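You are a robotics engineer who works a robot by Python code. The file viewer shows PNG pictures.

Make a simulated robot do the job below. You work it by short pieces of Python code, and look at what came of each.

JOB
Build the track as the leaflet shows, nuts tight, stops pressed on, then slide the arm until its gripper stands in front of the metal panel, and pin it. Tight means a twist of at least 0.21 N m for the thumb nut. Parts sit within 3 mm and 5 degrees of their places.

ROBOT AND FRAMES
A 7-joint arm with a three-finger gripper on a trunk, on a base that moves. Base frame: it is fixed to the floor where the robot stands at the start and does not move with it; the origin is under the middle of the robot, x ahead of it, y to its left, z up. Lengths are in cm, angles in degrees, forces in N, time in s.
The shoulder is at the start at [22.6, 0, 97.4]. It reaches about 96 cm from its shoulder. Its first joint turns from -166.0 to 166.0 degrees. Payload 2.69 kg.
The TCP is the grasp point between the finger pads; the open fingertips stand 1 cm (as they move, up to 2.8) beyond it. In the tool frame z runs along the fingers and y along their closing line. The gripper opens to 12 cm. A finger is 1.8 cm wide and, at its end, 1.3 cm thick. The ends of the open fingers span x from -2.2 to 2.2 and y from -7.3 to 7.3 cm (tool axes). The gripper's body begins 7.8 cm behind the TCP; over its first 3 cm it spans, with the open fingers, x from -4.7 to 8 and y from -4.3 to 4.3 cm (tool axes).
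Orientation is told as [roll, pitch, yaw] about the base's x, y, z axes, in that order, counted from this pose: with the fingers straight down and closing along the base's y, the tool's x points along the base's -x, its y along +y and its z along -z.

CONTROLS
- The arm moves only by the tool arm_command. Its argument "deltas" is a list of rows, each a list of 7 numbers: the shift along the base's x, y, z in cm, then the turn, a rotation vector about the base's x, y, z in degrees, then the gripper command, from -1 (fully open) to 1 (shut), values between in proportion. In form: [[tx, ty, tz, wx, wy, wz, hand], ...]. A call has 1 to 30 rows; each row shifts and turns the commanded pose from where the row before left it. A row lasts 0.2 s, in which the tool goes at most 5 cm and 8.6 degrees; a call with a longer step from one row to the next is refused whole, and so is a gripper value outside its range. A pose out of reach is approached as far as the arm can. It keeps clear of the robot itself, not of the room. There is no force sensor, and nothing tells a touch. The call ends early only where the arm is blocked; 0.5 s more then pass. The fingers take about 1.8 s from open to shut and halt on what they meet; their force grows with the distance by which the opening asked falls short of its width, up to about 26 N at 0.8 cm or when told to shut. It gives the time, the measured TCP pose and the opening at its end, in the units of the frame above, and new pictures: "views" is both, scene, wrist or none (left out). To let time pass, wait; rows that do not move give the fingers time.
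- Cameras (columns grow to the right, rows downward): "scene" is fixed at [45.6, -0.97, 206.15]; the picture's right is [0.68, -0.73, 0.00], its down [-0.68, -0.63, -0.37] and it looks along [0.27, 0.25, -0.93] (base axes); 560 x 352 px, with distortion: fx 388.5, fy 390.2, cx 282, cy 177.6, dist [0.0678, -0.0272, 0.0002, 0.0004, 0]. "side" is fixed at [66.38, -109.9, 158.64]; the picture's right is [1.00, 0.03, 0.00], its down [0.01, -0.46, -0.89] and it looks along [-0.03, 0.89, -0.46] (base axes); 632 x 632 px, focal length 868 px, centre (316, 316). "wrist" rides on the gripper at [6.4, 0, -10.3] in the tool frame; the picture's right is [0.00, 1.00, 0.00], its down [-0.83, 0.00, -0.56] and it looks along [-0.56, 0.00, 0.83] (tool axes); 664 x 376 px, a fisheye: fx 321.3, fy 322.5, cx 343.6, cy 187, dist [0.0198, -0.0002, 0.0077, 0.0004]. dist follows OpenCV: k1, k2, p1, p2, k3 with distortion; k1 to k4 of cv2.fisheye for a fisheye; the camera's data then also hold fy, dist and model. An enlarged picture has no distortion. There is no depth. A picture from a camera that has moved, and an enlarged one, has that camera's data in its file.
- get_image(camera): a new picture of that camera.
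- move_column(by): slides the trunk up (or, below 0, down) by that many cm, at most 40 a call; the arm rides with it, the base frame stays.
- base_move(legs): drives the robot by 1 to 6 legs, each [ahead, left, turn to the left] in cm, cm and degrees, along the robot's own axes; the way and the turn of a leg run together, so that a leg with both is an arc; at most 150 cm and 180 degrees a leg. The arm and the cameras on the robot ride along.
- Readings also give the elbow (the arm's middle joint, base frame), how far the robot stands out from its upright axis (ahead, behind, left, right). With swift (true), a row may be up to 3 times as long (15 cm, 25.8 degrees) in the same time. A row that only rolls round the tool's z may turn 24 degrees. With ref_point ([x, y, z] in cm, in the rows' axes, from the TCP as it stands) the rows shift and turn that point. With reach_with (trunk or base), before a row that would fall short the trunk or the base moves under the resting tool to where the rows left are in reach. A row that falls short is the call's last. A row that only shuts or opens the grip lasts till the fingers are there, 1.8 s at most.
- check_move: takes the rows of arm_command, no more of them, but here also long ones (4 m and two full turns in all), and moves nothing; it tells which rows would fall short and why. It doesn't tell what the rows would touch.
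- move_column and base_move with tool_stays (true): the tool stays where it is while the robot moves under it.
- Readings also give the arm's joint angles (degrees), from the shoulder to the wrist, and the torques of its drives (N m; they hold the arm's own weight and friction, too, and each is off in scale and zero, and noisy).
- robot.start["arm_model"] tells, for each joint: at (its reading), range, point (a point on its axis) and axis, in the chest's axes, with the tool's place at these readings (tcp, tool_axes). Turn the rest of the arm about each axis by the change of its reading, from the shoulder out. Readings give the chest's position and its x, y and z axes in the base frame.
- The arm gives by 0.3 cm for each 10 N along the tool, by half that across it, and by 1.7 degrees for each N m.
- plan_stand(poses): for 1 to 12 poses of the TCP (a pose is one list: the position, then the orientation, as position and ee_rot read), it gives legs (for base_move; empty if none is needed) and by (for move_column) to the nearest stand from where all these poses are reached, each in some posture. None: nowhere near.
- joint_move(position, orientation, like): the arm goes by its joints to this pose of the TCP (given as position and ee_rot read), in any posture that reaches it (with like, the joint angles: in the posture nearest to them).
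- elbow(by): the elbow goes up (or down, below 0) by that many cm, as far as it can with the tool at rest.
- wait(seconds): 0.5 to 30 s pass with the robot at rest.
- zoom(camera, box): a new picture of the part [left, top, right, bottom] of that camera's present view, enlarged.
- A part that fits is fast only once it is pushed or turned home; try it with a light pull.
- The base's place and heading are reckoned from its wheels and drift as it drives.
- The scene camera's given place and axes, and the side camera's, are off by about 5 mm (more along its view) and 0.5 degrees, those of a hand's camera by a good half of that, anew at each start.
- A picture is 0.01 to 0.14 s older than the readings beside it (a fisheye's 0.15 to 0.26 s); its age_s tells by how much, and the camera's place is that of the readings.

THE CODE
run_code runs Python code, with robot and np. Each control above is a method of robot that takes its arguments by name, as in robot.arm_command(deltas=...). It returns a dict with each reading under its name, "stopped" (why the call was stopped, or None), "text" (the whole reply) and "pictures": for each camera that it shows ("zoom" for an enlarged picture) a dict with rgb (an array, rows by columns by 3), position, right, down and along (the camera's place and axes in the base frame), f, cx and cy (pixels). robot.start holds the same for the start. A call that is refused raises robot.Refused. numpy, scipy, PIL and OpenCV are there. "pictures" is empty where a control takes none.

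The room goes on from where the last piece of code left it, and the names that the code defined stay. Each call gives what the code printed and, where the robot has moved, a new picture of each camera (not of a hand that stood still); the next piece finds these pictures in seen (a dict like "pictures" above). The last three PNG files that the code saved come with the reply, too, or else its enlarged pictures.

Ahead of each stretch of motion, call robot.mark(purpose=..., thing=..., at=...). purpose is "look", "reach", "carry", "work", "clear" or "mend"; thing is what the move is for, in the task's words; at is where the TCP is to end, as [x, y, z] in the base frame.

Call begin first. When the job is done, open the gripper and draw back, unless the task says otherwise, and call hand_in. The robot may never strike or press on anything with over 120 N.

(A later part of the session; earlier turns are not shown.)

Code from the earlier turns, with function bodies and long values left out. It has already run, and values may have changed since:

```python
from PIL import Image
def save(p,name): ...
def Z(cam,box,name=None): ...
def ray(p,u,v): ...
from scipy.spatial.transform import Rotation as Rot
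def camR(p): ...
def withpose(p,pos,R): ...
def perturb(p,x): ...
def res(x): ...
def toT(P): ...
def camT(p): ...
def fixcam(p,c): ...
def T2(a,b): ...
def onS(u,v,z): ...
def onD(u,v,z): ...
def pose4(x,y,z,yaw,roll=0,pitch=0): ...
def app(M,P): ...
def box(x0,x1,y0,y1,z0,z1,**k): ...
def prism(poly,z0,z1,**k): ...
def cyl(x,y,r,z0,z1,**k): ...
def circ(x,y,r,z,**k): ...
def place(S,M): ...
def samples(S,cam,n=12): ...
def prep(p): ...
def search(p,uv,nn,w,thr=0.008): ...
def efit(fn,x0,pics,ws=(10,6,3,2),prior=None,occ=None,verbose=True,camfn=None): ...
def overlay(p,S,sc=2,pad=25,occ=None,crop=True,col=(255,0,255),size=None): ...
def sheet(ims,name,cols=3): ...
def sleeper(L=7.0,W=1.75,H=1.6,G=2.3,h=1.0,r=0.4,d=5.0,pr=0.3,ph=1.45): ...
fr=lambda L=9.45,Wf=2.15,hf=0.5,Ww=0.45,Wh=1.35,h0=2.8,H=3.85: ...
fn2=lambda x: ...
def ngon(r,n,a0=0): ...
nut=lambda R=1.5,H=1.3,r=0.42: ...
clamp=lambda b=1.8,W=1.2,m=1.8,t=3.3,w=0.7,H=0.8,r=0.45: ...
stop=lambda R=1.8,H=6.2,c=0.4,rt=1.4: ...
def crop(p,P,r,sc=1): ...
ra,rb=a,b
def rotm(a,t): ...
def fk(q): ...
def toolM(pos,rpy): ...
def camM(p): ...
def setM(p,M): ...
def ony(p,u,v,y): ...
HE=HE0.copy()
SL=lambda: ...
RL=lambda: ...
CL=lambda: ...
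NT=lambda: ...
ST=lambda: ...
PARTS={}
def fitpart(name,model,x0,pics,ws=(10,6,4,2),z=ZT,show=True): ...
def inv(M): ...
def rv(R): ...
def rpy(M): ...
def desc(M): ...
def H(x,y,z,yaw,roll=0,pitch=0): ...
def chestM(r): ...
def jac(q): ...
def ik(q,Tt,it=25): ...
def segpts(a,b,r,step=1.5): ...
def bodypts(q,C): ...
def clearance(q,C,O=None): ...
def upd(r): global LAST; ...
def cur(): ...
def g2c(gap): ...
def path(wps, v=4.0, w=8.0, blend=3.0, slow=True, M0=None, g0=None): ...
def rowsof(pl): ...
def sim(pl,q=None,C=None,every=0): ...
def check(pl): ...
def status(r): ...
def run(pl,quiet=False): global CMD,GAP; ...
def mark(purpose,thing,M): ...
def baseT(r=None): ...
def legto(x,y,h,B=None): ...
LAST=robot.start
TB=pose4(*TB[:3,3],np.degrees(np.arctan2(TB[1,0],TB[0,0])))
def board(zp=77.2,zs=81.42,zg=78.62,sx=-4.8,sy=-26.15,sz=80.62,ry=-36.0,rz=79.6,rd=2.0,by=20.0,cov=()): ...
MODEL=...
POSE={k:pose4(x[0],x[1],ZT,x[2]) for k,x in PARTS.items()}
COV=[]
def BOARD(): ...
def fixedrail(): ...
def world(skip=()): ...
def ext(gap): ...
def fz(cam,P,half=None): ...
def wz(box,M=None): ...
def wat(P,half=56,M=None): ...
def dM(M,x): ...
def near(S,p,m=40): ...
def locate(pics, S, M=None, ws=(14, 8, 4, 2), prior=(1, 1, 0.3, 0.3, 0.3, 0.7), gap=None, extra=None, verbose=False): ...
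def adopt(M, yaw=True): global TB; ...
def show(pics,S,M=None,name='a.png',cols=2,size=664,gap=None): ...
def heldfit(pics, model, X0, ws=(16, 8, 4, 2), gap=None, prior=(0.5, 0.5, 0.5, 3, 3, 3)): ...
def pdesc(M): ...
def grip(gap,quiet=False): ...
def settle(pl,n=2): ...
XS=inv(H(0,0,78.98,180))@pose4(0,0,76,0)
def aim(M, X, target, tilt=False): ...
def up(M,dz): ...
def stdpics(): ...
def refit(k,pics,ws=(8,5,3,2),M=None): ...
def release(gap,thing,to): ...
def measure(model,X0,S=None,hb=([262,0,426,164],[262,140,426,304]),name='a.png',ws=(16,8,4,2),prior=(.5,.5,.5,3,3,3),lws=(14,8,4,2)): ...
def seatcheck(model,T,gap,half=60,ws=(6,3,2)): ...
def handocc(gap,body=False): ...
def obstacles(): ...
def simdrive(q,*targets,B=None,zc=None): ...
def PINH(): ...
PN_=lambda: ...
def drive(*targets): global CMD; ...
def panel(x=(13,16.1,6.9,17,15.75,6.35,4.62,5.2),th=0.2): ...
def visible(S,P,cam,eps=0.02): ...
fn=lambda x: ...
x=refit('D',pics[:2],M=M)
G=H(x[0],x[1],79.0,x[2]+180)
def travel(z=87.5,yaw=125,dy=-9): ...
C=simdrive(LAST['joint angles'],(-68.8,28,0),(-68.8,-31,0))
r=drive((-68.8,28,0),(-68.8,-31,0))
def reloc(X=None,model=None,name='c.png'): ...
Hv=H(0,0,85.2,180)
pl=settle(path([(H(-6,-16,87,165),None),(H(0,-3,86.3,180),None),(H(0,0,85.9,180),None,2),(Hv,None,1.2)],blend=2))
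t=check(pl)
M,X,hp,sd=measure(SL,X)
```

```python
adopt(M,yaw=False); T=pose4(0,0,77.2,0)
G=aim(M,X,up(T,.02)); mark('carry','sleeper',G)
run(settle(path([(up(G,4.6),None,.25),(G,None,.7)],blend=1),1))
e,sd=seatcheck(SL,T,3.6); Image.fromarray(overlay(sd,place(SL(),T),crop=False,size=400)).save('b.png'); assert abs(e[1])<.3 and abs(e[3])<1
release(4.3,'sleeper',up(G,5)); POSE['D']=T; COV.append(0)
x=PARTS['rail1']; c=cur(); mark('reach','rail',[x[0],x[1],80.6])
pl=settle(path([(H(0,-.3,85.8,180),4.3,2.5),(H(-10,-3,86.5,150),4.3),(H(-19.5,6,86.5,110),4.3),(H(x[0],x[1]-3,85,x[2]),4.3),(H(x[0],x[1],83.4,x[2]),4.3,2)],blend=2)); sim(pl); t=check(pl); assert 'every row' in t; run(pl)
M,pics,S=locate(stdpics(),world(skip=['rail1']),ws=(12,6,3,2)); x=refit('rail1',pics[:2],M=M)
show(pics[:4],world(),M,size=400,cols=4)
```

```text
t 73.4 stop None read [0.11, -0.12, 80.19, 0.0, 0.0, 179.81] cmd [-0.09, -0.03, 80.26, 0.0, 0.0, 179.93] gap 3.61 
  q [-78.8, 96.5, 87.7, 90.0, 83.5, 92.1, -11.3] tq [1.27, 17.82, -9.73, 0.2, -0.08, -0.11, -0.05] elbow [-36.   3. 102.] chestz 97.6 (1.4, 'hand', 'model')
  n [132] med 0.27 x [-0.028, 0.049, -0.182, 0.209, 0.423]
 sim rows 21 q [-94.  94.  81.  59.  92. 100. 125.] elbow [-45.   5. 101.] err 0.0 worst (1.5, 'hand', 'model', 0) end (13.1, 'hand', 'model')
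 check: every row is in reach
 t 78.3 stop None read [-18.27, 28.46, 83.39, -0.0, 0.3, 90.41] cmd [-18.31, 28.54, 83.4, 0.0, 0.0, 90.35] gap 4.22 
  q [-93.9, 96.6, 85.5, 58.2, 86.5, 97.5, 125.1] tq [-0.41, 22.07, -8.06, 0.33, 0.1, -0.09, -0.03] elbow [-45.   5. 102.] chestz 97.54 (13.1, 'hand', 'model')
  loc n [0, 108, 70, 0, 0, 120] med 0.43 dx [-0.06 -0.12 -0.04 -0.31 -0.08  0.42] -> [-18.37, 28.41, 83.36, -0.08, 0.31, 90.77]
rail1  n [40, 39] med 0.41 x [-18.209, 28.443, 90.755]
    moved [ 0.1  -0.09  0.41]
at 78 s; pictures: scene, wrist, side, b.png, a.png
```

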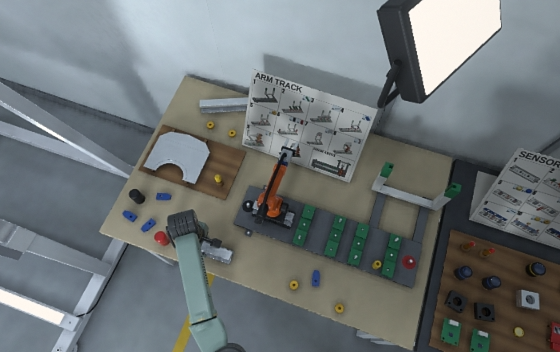

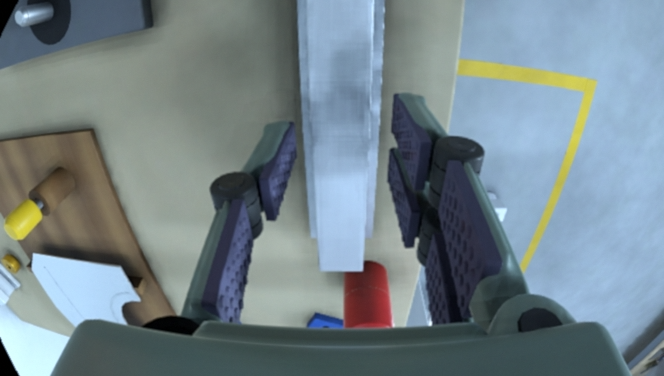

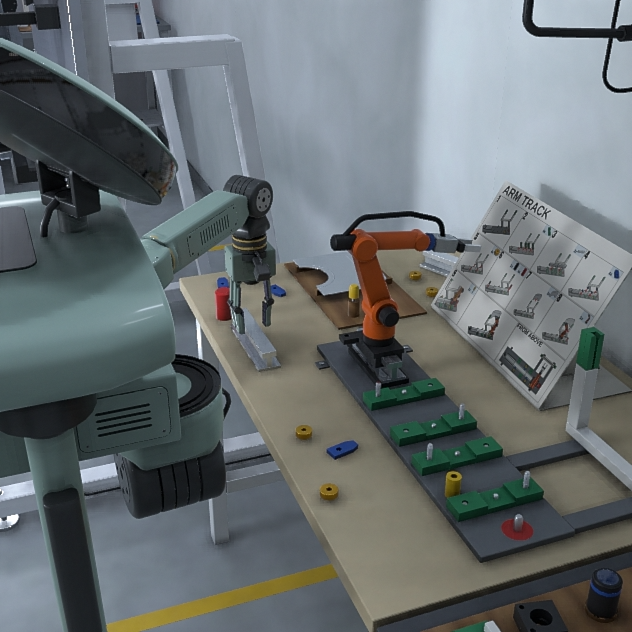

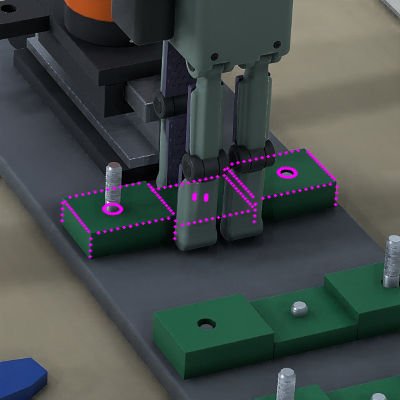

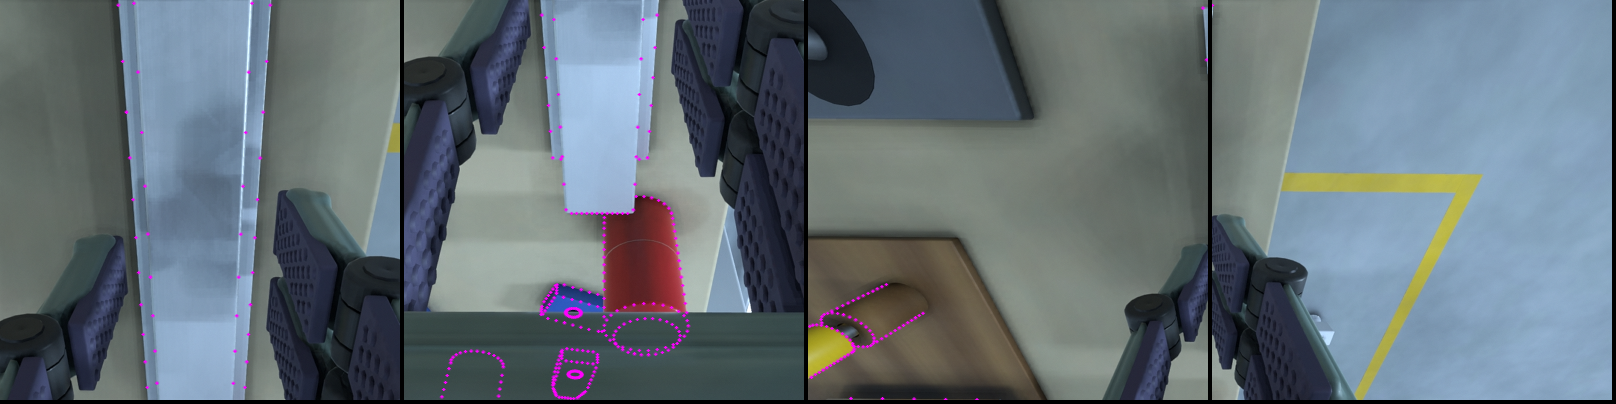

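```python
_ho=handocc
def handocc(gap,body=False): return _ho(gap)[:-1]+[box(-4.7,2.9,-4.4,4.4,-14,-8.08,occ=1)]
def RL(): return [dict(s,n=24) for s in fr(9.45,2.19,0.56,0.48,1.38,2.6,3.78)]
MODEL['rail1']=MODEL['rail2']=RL
adopt(M,yaw=False); yw=x[2]-0.4
G=H(x[0],x[1],80.6,yw); mark('reach','rail',G); run(path([(G,4.3,1.2)],blend=1),True)
r=grip(1.7,True); print(r['finger_gap']); assert 2.4<r['finger_gap']<3.0
XR=inv(H(0,0,80.6,90))@pose4(0,0,76,90); del POSE['rail1']
Hv=H(0,-6.0,83.85,90); mark('carry','rail',H(0,-5.5,82.8,90))
pl=settle(path([(H(x[0],x[1]-1,85.5,yw),None,3),(H(-17.5,0,87.6,90),None),(H(-9,-7,87.6,90),None),(H(0,-6.3,87.6,90),None,3),(Hv,None,1.3)],blend=2)); sim(pl); t=check(pl); assert 'every row' in t; run(pl)
M,X,hp,sd=measure(RL,XR,hb=([242,0,446,204],[262,160,426,324]))
```

```text
2.76
 sim rows 21 q [-77. 101.  86.  96.  79.  93.  71.] elbow [-35.   3. 105.] err 0.0 worst (4.3, 'wrist', 'model', 6) end (7.3, 'fore', 'model')
 check: every row is in reach
 t 84.4 stop None read [0.02, -6.03, 83.77, -0.1, 0.0, 90.01] cmd [-0.0, -6.0, 83.85, 0.0, 0.0, 90.0] gap 2.76 
  q [-76.8, 101.1, 85.9, 95.7, 78.6, 92.8, 70.6] tq [0.23, 17.98, -12.01, -1.09, -0.03, 0.02, 0.0] elbow [-35.   2. 105.] chestz 97.43 (7.3, 'hand', 'model')
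  n [33, 54] med 0.09 x [0.267, -0.021, -0.186, -0.175, -0.307, 0.063]
  held [0.27, -0.02, 4.41, -179.83, 0.31, -179.94]
  loc n [96, 249, 80, 4, 13] med 0.63 dx [ 0.07  0.11 -0.05  0.04 -0.21  0.12] -> [0.07, -5.89, 83.8, -0.21, -0.04, 90.12]
  part [0.11, -6.15, 79.39, -0.04, -0.35, 90.06]
at 84 s; pictures: scene, wrist, side, a.png
```

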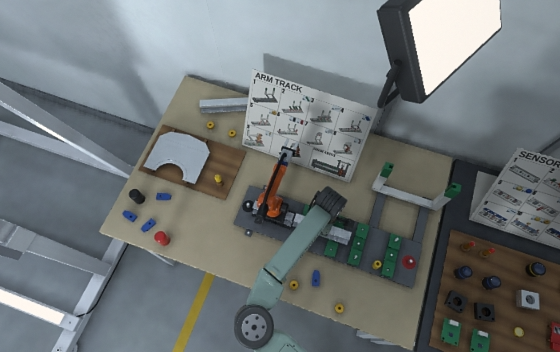

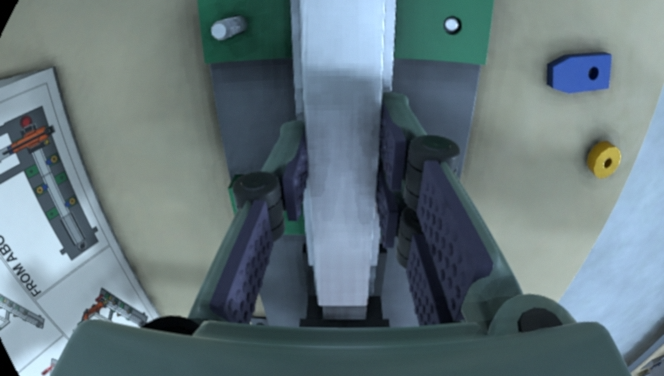

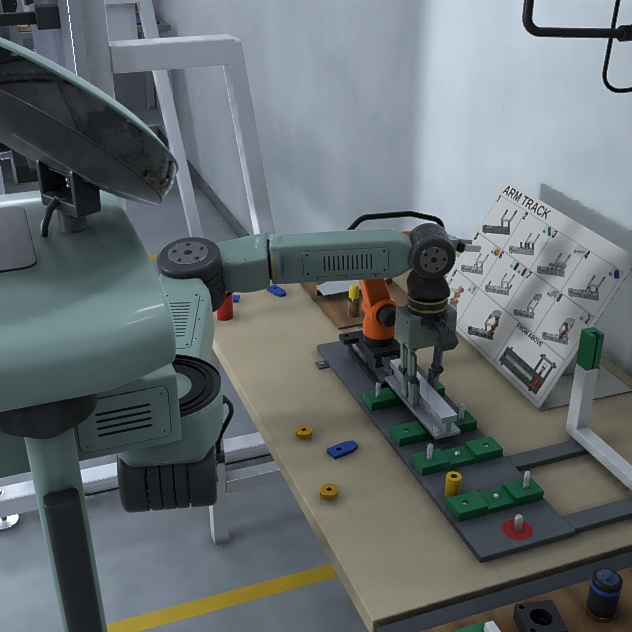

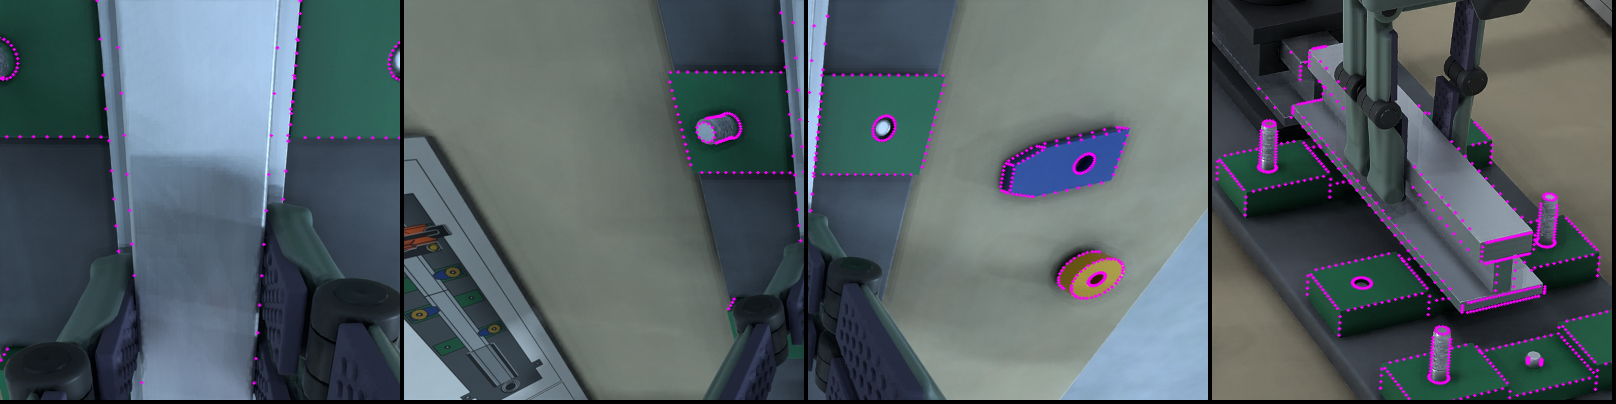

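```python
def armocc():
    C=TB@chestM(LAST); P=app(C,fk(LAST['joint angles'])[1]); S=[]
    for a,b,r in((P[1],P[3],6.5),(P[3],P[5],5.6),(P[5],app(cur(),[0,0,-14]),4.6)):
        d=b-a; L=np.linalg.norm(d); M=np.eye(4); M[:3,:3]=Rot.align_vectors([d/L],[[0,0,1]])[0].as_matrix(); M[:3,3]=a; S+=place([cyl(0,0,r,-r*.8,L+(r*.8 if r>5 else 0),occ=1)],M)
    return S
def multifit(model,P0,pics,M,ws=(6,4,3,2),prior=(.4,.4,.4,1,1,1),skip=()):
    occ=place(handocc(LAST['finger_gap']),M)+[dict(s,occ=1) for s in world(skip)]+armocc()
    x=efit(lambda x: place(model(),dM(P0,x)),np.zeros(6),pics,ws=ws,occ=occ,prior=np.array(prior)); P=dM(P0,x); print('   ->',pdesc(P)); return P,occ
sd1=fz('side',[0,-12,81]); sd2=fz('side',[0,1,81]); ss=fz('scene',[0,-10,81]); wp=[setM(p,M@HE) for p in hp]+[wat([0,3.5,82],56,M)]
P,occ=multifit(RL,M@X,[sd1,sd2,ss]+wp,M)
P2,occ=multifit(RL,M@X,[sd1,sd2,ss],M)
sheet([overlay(p,place(RL(),P)+fixedrail(),crop=False,size=500,occ=occ) for p in (sd1,ss,wp[2])],'a.png',3)
```

```text
n [222, 159, 90, 35, 53, 41] med 0.4 x [0.009, 0.165, -0.083, -0.284, -0.152, -0.131]
   -> [0.12, -5.99, 79.31, -0.19, -0.06, 89.93]
  n [220, 157, 90] med 0.42 x [0.01, 0.178, -0.064, -0.061, -0.5, -0.041]
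   -> [0.12, -5.97, 79.33, -0.54, -0.29, 90.02]
at 84 s; pictures: a.png
```

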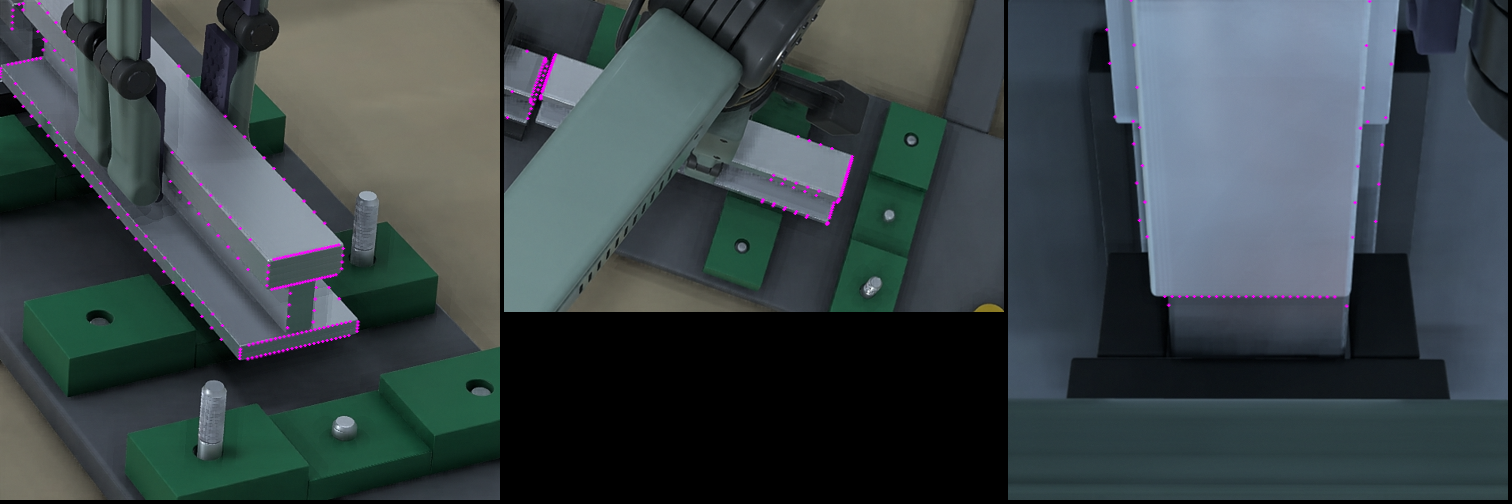

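```python
for k in 'DA':
    P0=POSE[k]; oc=place(handocc(2.76),M)+armocc()+[dict(s,occ=1) for s in place(RL(),P)]
    x=efit(lambda x: place(SL(),dM(P0,np.r_[x[0],x[1],0,0,0,x[2]])),np.zeros(3),[sd1,sd2,ss],ws=(3,2),occ=oc,prior=[.1,.1,1]); POSE[k]=dM(P0,np.r_[x[0],x[1],0,0,0,x[2]])
adopt(M,yaw=False); X=inv(M)@pose4(0.12,-5.98,79.32,89.97)
T=pose4((POSE['D'][0,3]+POSE['A'][0,3])/2,-5.5,78.2,90); G=aim(M,X,up(T,-.02)); print(desc(G))
run(settle(path([(up(G,.95),None,.25),(G,None,.3)],blend=1),2))
sd1=fz('side',[0,-12,80]); sd2=fz('side',[0,1,80]); ss=fz('scene',[0,-10,81])
P,occ=multifit(RL,T,[sd1,sd2,ss],cur(),ws=(10,6,3,2))
sheet([overlay(p,place(RL(),T),crop=False,size=500,occ=occ) for p in (sd1,ss,wat([0,3.5,82]))],'a.png',3)
```

```text
n [41, 106, 0] med 0.24 x [0.02, 0.012, 0.131]
  n [149, 24, 73] med 0.27 x [0.006, 0.027, -0.109]
[-0.04, -5.41, 82.66, 0.0, 0.0, 90.03]
 t 86.1 stop None read [-0.04, -5.62, 82.65, -0.1, 0.1, 90.01] cmd [-0.04, -5.41, 82.66, 0.0, 0.0, 90.03] gap 2.76 
  q [-77.3, 100.2, 86.7, 95.9, 79.4, 92.0, 71.1] tq [0.07, 17.82, -11.09, -0.89, 0.01, 0.15, 0.0] elbow [-35.   3. 104.] chestz 97.44 (6.5, 'hand', 'model')
  n [212, 164, 86] med 0.54 x [-0.077, -0.045, 0.042, 0.07, -0.342, -0.039]
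   -> [-0.06, -5.55, 78.24, -0.34, -0.07, 89.96]
at 86 s; pictures: scene, wrist, side, a.png
```

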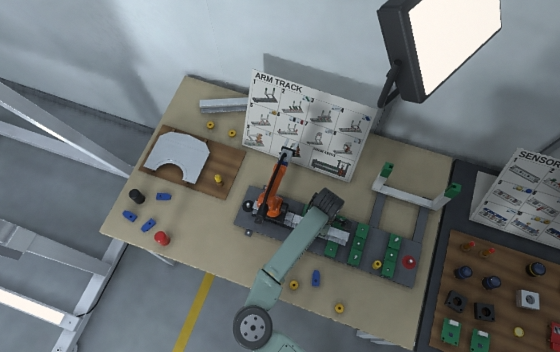

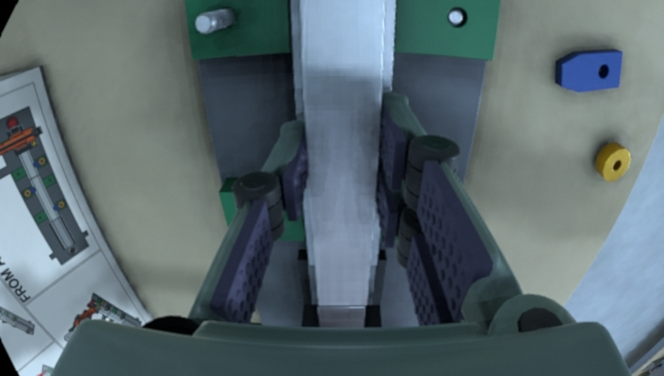

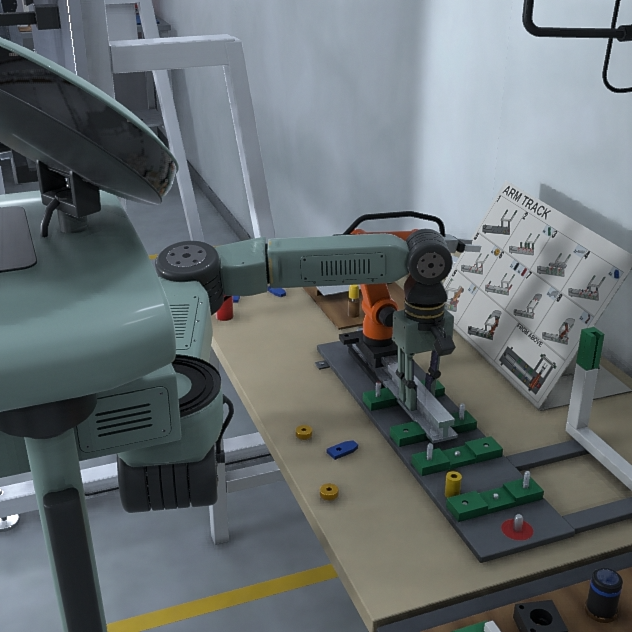

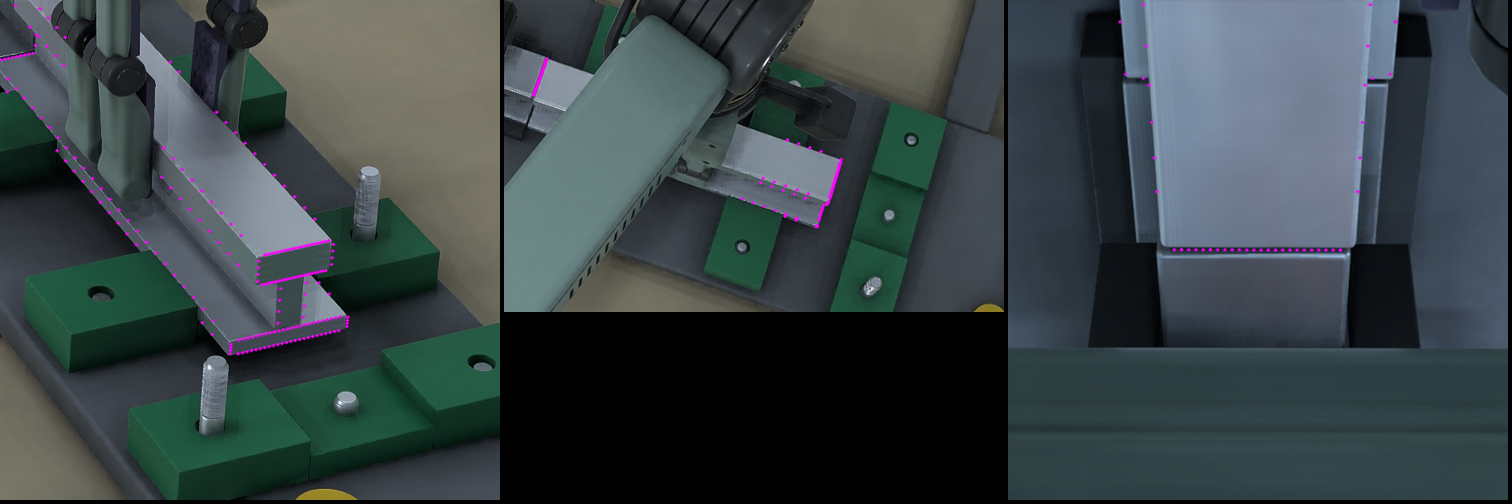

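```python
release(4.0,'rail',up(G,4)); POSE['rail1']=pose4(-.03,-5.53,78.2,90)
x=PARTS['rail2']; mark('reach','rail',[x[0],x[1],80.6]); c=cur()
pl=path([(up(c,3.6),4.3,2.5),(travel(87.5,95,20),4.3)],blend=2); q=sim(pl); t=check(pl); assert 'every row' in t; run(pl)
C=simdrive(LAST['joint angles'],(-68.9,2,0),(-56.6,35,0))
pl2=path([(H(20,48,88,110),4.3),(H(x[0],x[1],84,x[2]+180),4.3),(H(x[0],x[1],80.6,x[2]+180),4.3)],M0=C@fk(LAST['joint angles'])[0]); sim(pl2,None,C)
```

```text
sim rows 8 q [-106.  103.   72.  132.   68.   94.   56.] elbow [-53.   3. 107.] err 0.0 worst (6.7, 'hand', 'model', 0) end (17.4, 'hand', 'model')
 check: every row is in reach
 t 89.2 stop None read [-19.48, -11.09, 87.52, -0.2, 0.0, 94.81] cmd [-19.57, -10.91, 87.5, 0.0, 0.0, 95.0] gap 4.3 
  q [-105.3, 103.0, 71.5, 131.7, 68.1, 94.5, 56.0] tq [1.07, 11.39, -7.41, -2.59, -0.06, 0.02, 0.08] elbow [-53.   3. 107.] chestz 97.44 (17.5, 'hand', 'model')
 drive worst (5.9, 'hand', 'model', array([-69.,  -7.,   0.])) hand [-7.22, 54.76, 87.48, -0.19, -0.01, 94.57]
 sim rows 14 q [-28.  99.  98.  42.  78.  91.  54.] elbow [ -1.  49. 103.] err 0.0 worst (2.8, 'hand', 'wall', 13) end (2.8, 'hand', 'wall')
at 89 s; pictures: scene, wrist, side
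```

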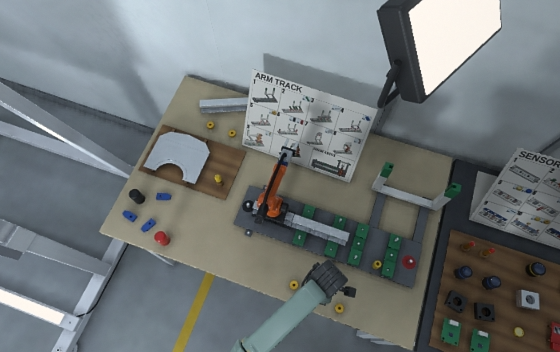

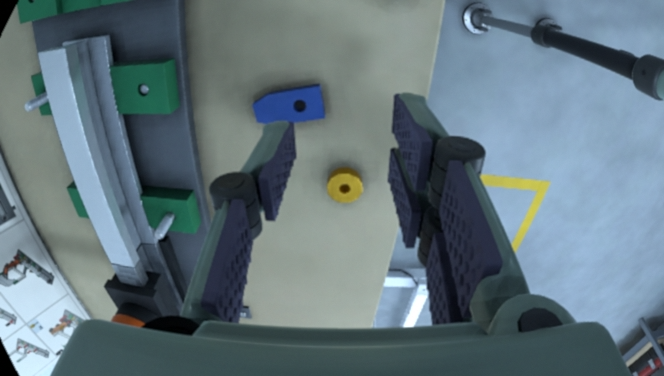

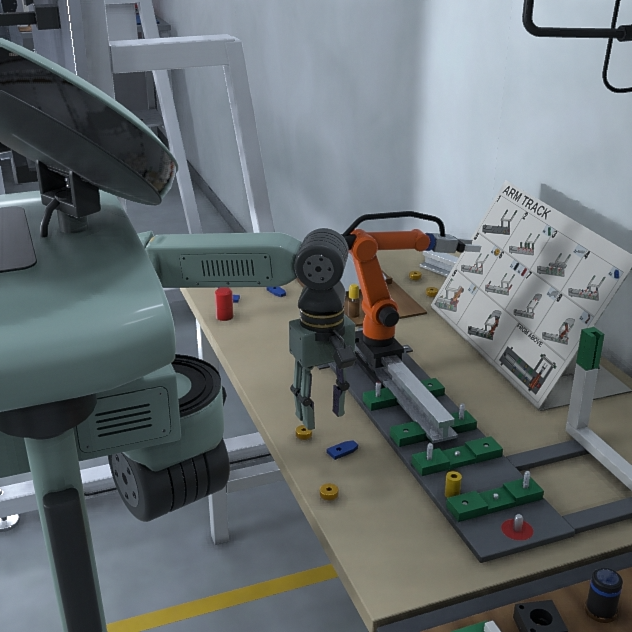

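```python
r=drive((-68.9,2,0),(-56.8,35,0)); M=reloc()
```

```text
base [-57.06  32.92] -0.49 stopped in leg 2: the robot was blocked (the scanner: something stands in an arm's way); the commanded pose is now the measured one
 t 99.1 stop stopped in leg 2: the robot was blocked (the scanner: something stands in an arm's way); the commanded pose is now the measured one read [-7.25, 52.67, 87.6, 0.1, 0.1, 94.31] cmd [-7.25, 52.67, 87.5, 0.0, 0.0, 94.31] gap 4.3 
  q [-105.1, 103.0, 71.7, 131.5, 68.0, 94.6, 56.0] tq [0.05, 11.14, -7.8, -2.2, -0.01, -0.06, -0.01] elbow [-40.  68. 107.] chestz 97.56 (10.1, 'elbow', 'rack')
  loc n [176, 49, 82, 154, 18, 35] med 0.47 dx [-0.26  0.38  0.07  0.   -0.03  0.25] -> [-7.5, 53.06, 87.57, -0.03, -0.0, 94.55]
at 99 s; pictures: scene, wrist, side, c.png
```

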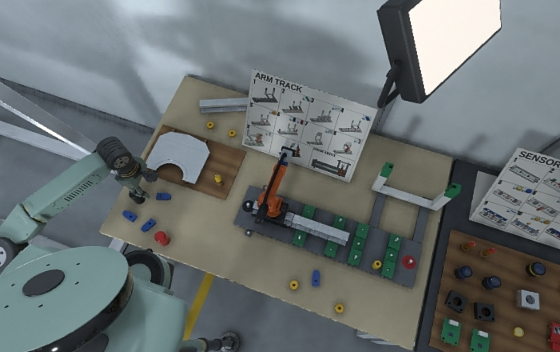

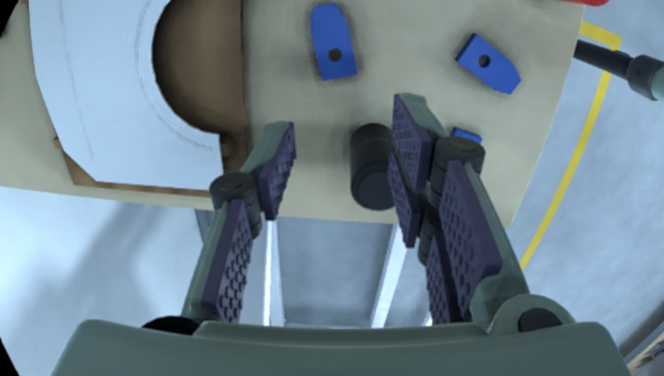

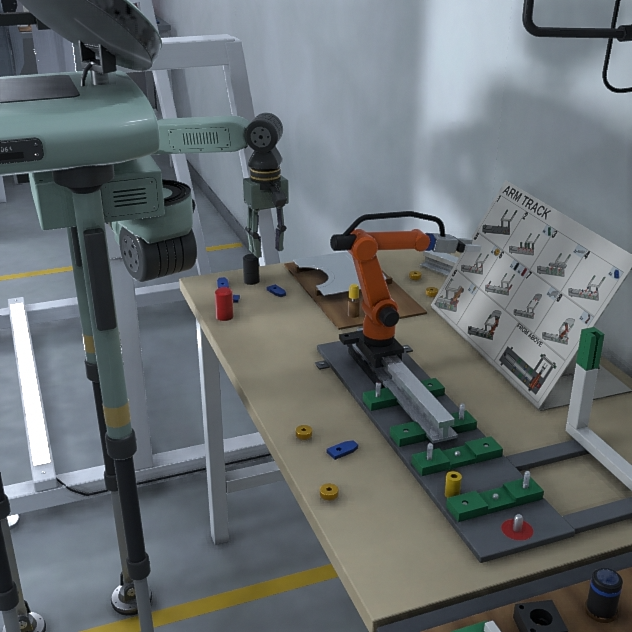

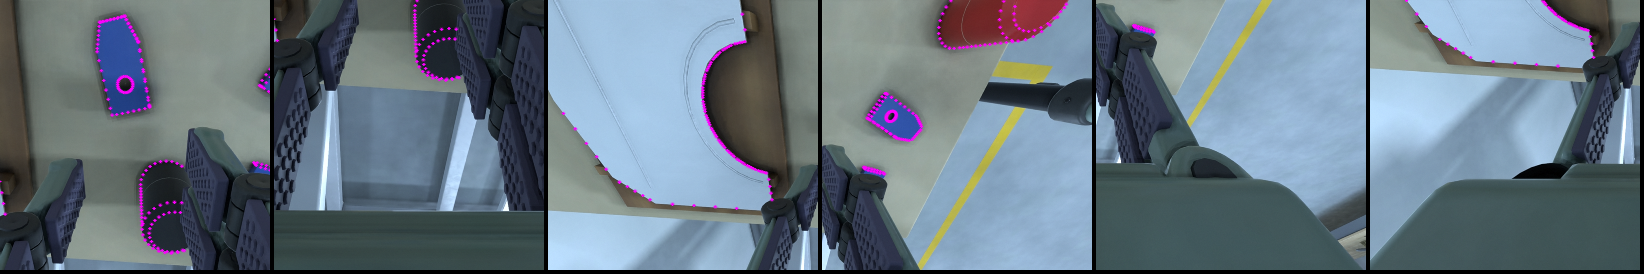

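```python
adopt(M)
for q in[(0,405),(35,420),(80,440),(0,487),(45,493),(60,470)]:
    o,d=ray(rb,q[0],q[1]-354); print(q,(o+d*(85.5-o[1])/d[1]).round(0))
w=wz([0,0,664,376]); sheet([Z('side',[0,0,300,300])['rgb'],w['rgb']],'a.png',2)
x=PARTS['rail2']
pl=settle(path([(H(15,50,88,105),4.3),(H(x[0]-1.5,x[1]+.5,85.3,x[2]+180),4.3),(H(x[0],x[1],83.4,x[2]+180),4.3,2)],blend=2)); sim(pl,every=3); t=check(pl+[(H(x[0],x[1],80.6,x[2]+180),4.3)])
```

```text
(0, 405) [-32.  86.  92.]
(35, 420) [-32.  86.  85.]
(80, 440) [-33.  86.  74.]
(0, 487) [-42.  86.  83.]
(45, 493) [-41.  86.  74.]
(60, 470) [-38.  86.  74.]
    0 [-6. 53. 88.] [-102.  104.   73.  129.   69.   94.   54.] (9.7, 'elbow', 'rack')
    3 [ 6. 51. 88.] [-82. 107.  81. 111.  71.  92.  48.] (11.1, 'elbow', 'rack')
    6 [18. 49. 88.] [-63. 107.  88.  89.  73.  93.  47.] (14.4, 'hand', 'leaflet')
    9 [29. 46. 86.] [-42. 104.  93.  61.  76.  94.  50.] (5.9, 'hand', 'leaflet')
    12 [35. 44. 83.] [-26. 100.  97.  35.  79.  94.  58.] (2.8, 'hand', 'wall')
 sim rows 15 q [-26. 100.  97.  35.  79.  94.  58.] elbow [ -1.  46. 104.] err 0.0 worst (2.8, 'hand', 'wall', 12) end (2.8, 'hand', 'wall')
 check: every row is in reach
at 99 s; pictures: scene, wrist, side, a.png
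```

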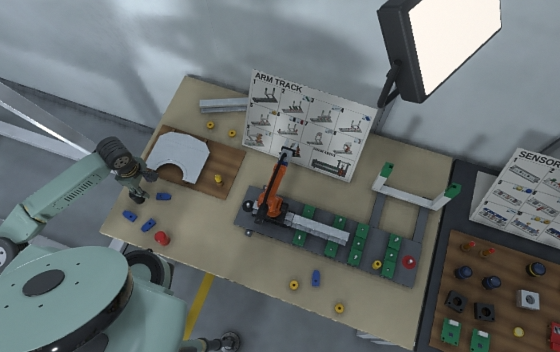

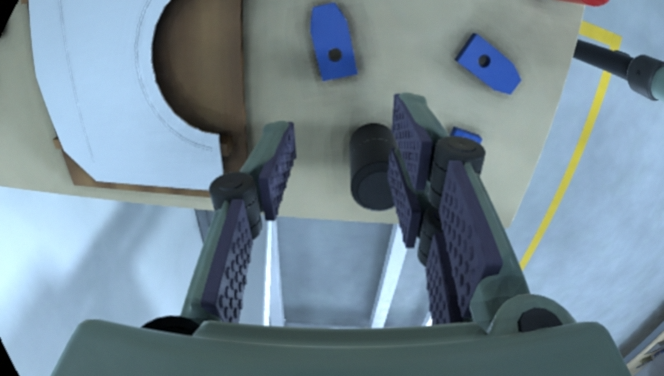

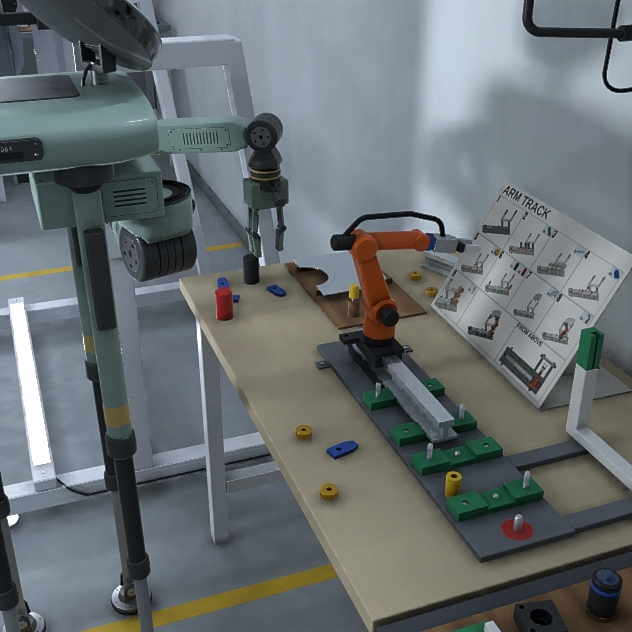

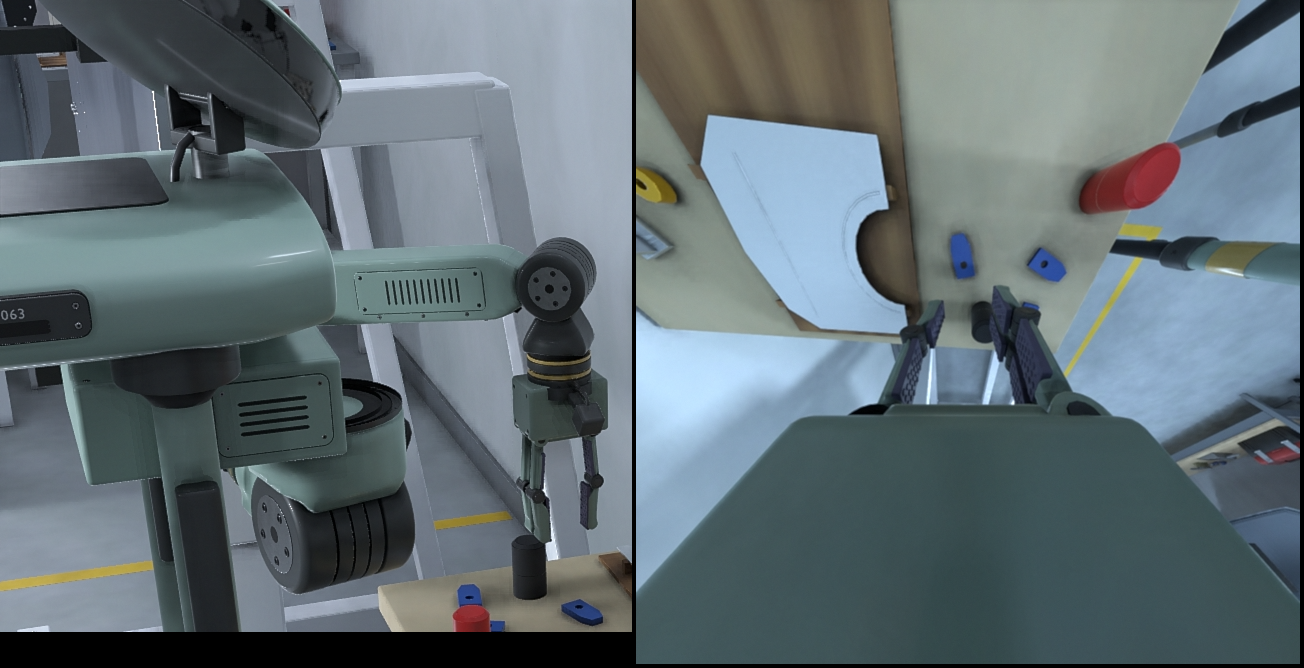

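```python
run(pl)
M,pics,S=locate(stdpics(),world(skip=['rail2']),ws=(12,6,3,2)); x=refit('rail2',pics[:2],M=M)
show(pics[:4],world(),M,size=400,cols=4)
```

```text
t 102.3 stop None read [34.69, 43.92, 83.43, 0.1, 0.2, 113.25] cmd [34.87, 43.77, 83.4, 0.0, 0.0, 113.02] gap 4.3 
  q [-26.6, 99.8, 96.0, 35.5, 79.2, 94.5, 57.9] tq [-0.52, 23.61, -4.84, -0.36, 0.06, -0.15, -0.01] elbow [ -1.  46. 103.] chestz 97.56 (2.9, 'hand', 'wall')
  loc n [0, 0, 0, 92, 165, 0] med 0.5 dx [-0.3  -0.1  -0.38 -0.    0.   -0.48] -> [34.57, 43.67, 83.02, 0.01, 0.0, 112.54]
rail2  n [47, 47] med 0.28 x [35.05, 43.408, -66.421]
    moved [ 0.18 -0.36  0.56]
at 102 s; pictures: scene, wrist, side, a.png
```

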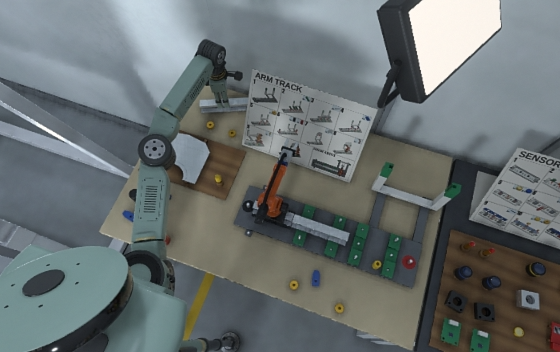

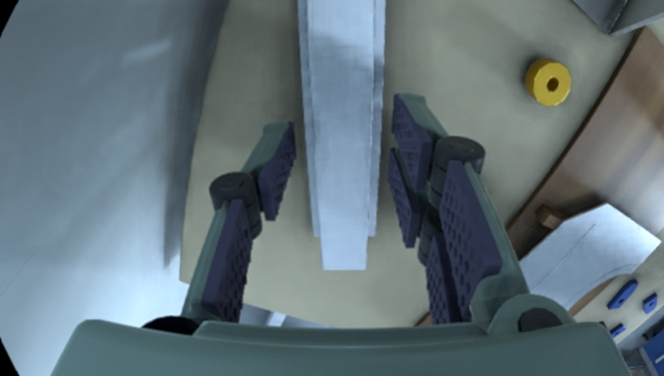

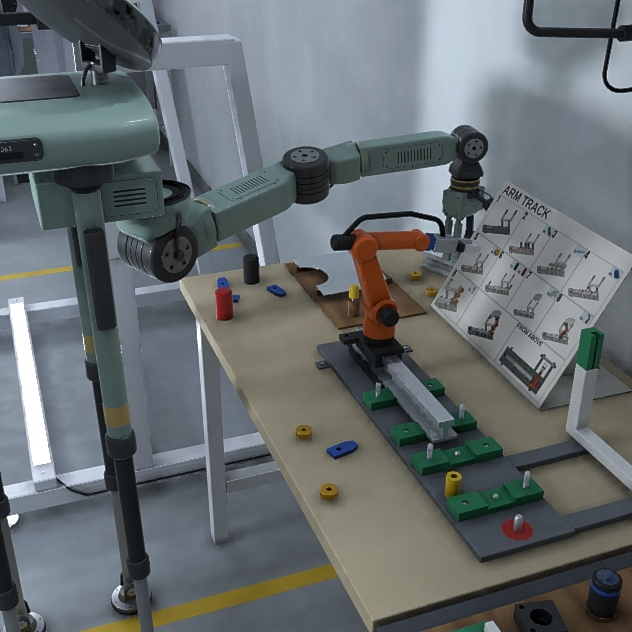

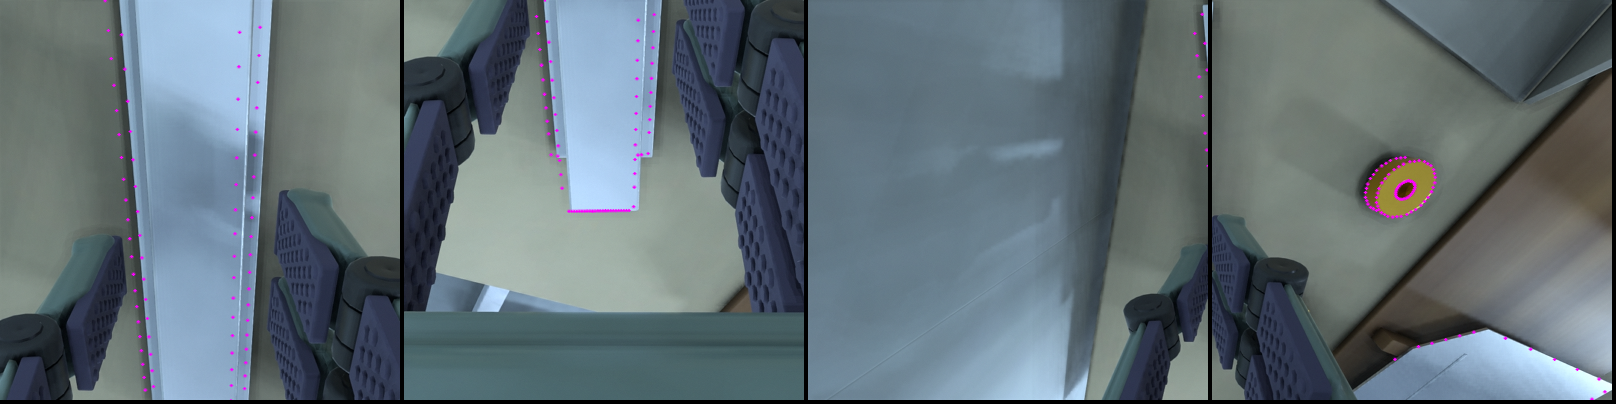

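```python
x=PARTS['rail2']; POSE['rail2']=pose4(x[0],x[1],76,x[2])
M,pics,S=locate(stdpics(),world(),ws=(8,5,3,2),prior=(.5,.5,.02,.05,.05,.5)); show(pics[:4],world(),M,size=400,cols=4)
assert np.abs((M-cur())[:3,3]).max()<.3
adopt(M,yaw=False); yw=x[2]+180
G=H(x[0],x[1],80.6,yw); mark('reach','rail',G); run(path([(G,4.3,1.2)],blend=1),True)
r=grip(1.7,True); print(r['finger_gap']); assert 2.4<r['finger_gap']<3.0
del POSE['rail2']; mark('carry','rail',[0,-24.5,82.7])
pl=path([(H(x[0]-.7,x[1]+.8,85.5,yw),None,2.5),(H(20,50,91,102),None),(travel(94,90,8),None)],blend=2); sim(pl); t=check(pl); assert 'every row' in t; run(pl)
C=simdrive(LAST['joint angles'],(-68.9,17,0),(-68.9,-26,0))
```

```text
loc n [75, 73, 0, 90, 79, 0] med 0.58 dx [-0.04 -0.03  0.    0.01 -0.01 -0.31] -> [34.82, 43.74, 83.4, -0.01, -0.0, 112.71]
2.76
 sim rows 15 q [-92. 110.  59. 135.  54.  96.  40.] elbow [-33.  67. 112.] err 0.0 worst (3.1, 'hand', 'wall', 0) end (11.3, 'elbow', 'rack')
 check: every row is in reach
 t 107.7 stop None read [-7.8, 41.19, 93.98, -0.1, 0.3, 89.85] cmd [-7.68, 41.06, 94.0, 0.0, 0.0, 90.0] gap 2.76 
  q [-91.9, 109.4, 58.7, 134.6, 54.1, 96.4, 39.7] tq [0.63, 10.03, -7.56, -4.89, -0.05, 0.09, 0.04] elbow [-33.  66. 111.] chestz 97.55 (11.1, 'elbow', 'rack')
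 drive worst (5.8, 'hand', 'model', array([-69.,   6.,   0.])) hand [-19.59, -18.19, 94.13, -0.05, 0.27, 89.95]
at 108 s; pictures: scene, wrist, side, a.png
```

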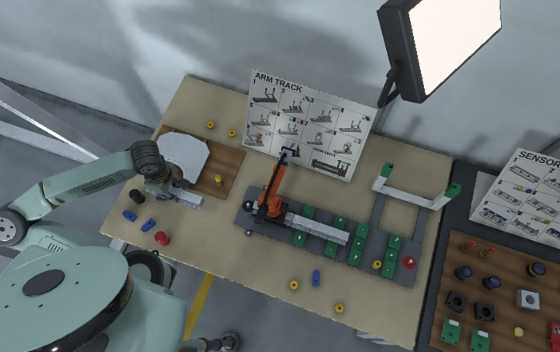

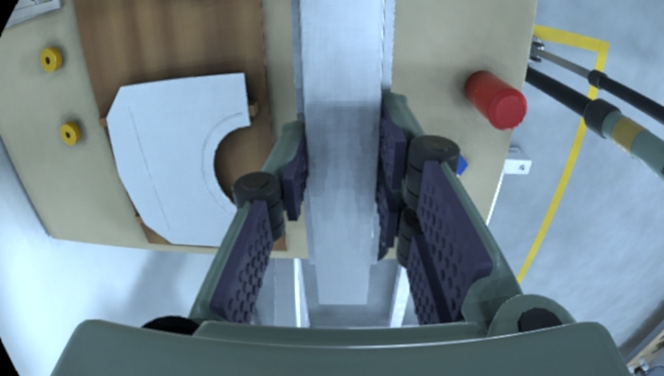

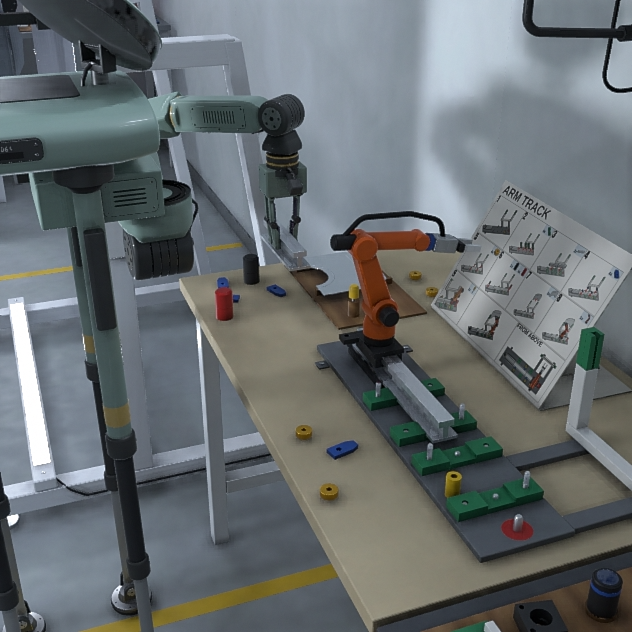

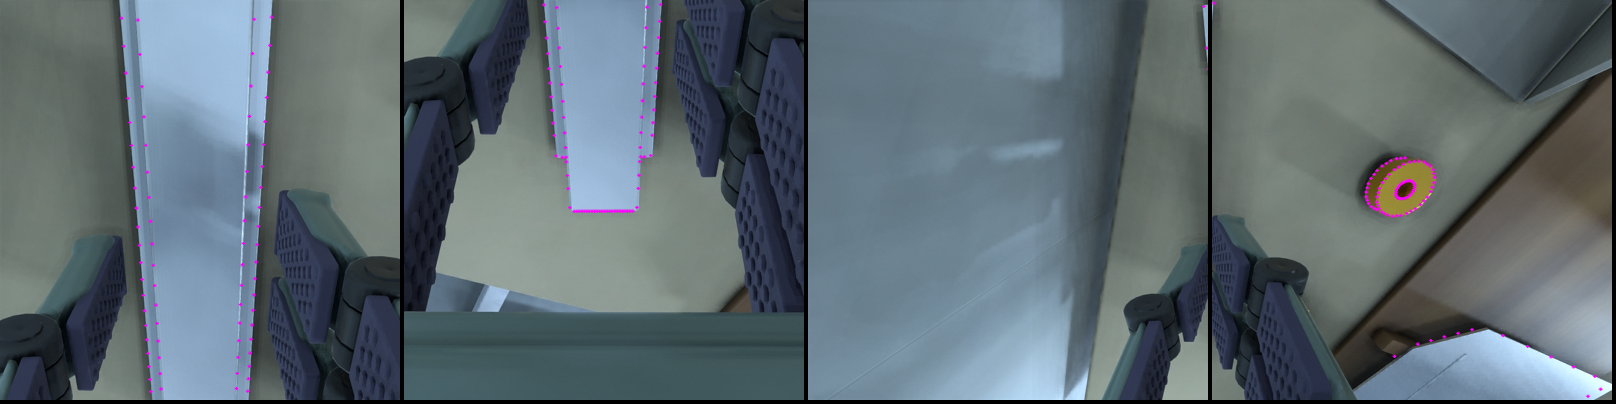

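```python
def locate2(pics,S,**k):
    return locate(pics,S,**k)
r=drive((-68.9,17,0),(-68.9,-26,0)); M=reloc(XR,RL)
assert np.abs((M-cur())[:3,3]).max()<1.3 and abs(M[2,3]-cur()[2,3])<.25
adopt(M); Hv=H(0,-25.0,83.65,90)
pl=settle(path([(H(-3,-25,88,90),None),(H(0,-25.1,86.8,90),None,3),(Hv,None,1.3)],blend=2)); sim(pl); t=check(pl); assert 'every row' in t; run(pl)
M,X,hp,sd=measure(RL,XR,hb=([242,0,446,204],[262,160,426,324]),prior=(.2,.3,.05,1,1,1))
sd1=fz('side',[0,-31,81]); sd2=fz('side',[0,-18,81]); ss=fz('scene',[0,-25,81]); wp=[setM(p,M@HE) for p in hp]+[wat([0,-15.5,82],56,M)]
P,occ=multifit(RL,M@X,[sd1,sd2,ss]+wp,M)
sheet([overlay(p,place(RL(),P),crop=False,size=500,occ=occ) for p in (sd1,ss,wp[2])],'b.png',3)
```

```text
base [-68.74 -25.64] 0.05 None
 t 113.1 stop None read [-19.08, -17.54, 94.08, -0.2, 0.3, 90.15] cmd [-19.08, -17.54, 94.0, 0.0, 0.0, 90.16] gap 2.76 
  q [-91.9, 109.3, 58.7, 134.5, 54.2, 96.4, 39.7] tq [-0.14, 9.79, -7.66, -5.01, -0.08, -0.07, 0.04] elbow [-44.   8. 111.] chestz 97.5 (23.2, 'fore', 'model')
  loc n [4, 2, 837, 0, 0, 440] med 0.38 dx [ 0.15 -0.23  0.15 -0.16 -0.16  0.12] -> [-18.93, -17.77, 94.15, -0.16, 0.16, 90.27]
 sim rows 12 q [-58. 109.  89. 111.  72.  84.  38.] elbow [-25.   1. 110.] err 0.0 worst (11.6, 'fore', 'model', 9) end (11.6, 'fore', 'model')
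 check: every row is in reach
 t 115.5 stop None read [-0.01, -25.05, 83.7, -0.2, 0.3, 90.27] cmd [0.0, -25.0, 83.65, 0.0, 0.0, 90.0] gap 2.76 
  q [-57.8, 105.9, 86.4, 110.8, 73.8, 87.4, 36.9] tq [0.01, 15.42, -11.73, -2.11, -0.05, 0.01, 0.01] elbow [-24.   2. 108.] chestz 97.39 (10.7, 'elbow', 'model')
  n [37, 55] med 0.1 x [0.188, -0.028, -0.066, -0.04, -0.14, -0.045]
  held [0.19, -0.03, 4.53, -179.96, 0.14, 179.96]
  loc n [85, 232, 147, 3, 126] med 0.46 dx [ 0.01  0.13 -0.11 -0.23 -0.23  0.29] -> [0.01, -24.87, 83.54, -0.23, 0.23, 90.29]
  part [0.06, -25.08, 79.0, -0.19, 0.09, 90.34]
  n [173, 103, 64, 36, 55, 44] med 0.41 x [0.011, 0.107, -0.067, -0.128, -0.23, -0.028]
   -> [0.07, -24.97, 78.94, -0.42, 0.22, 90.31]
at 116 s; pictures: scene, wrist, side, c.png, a.png, b.png
```

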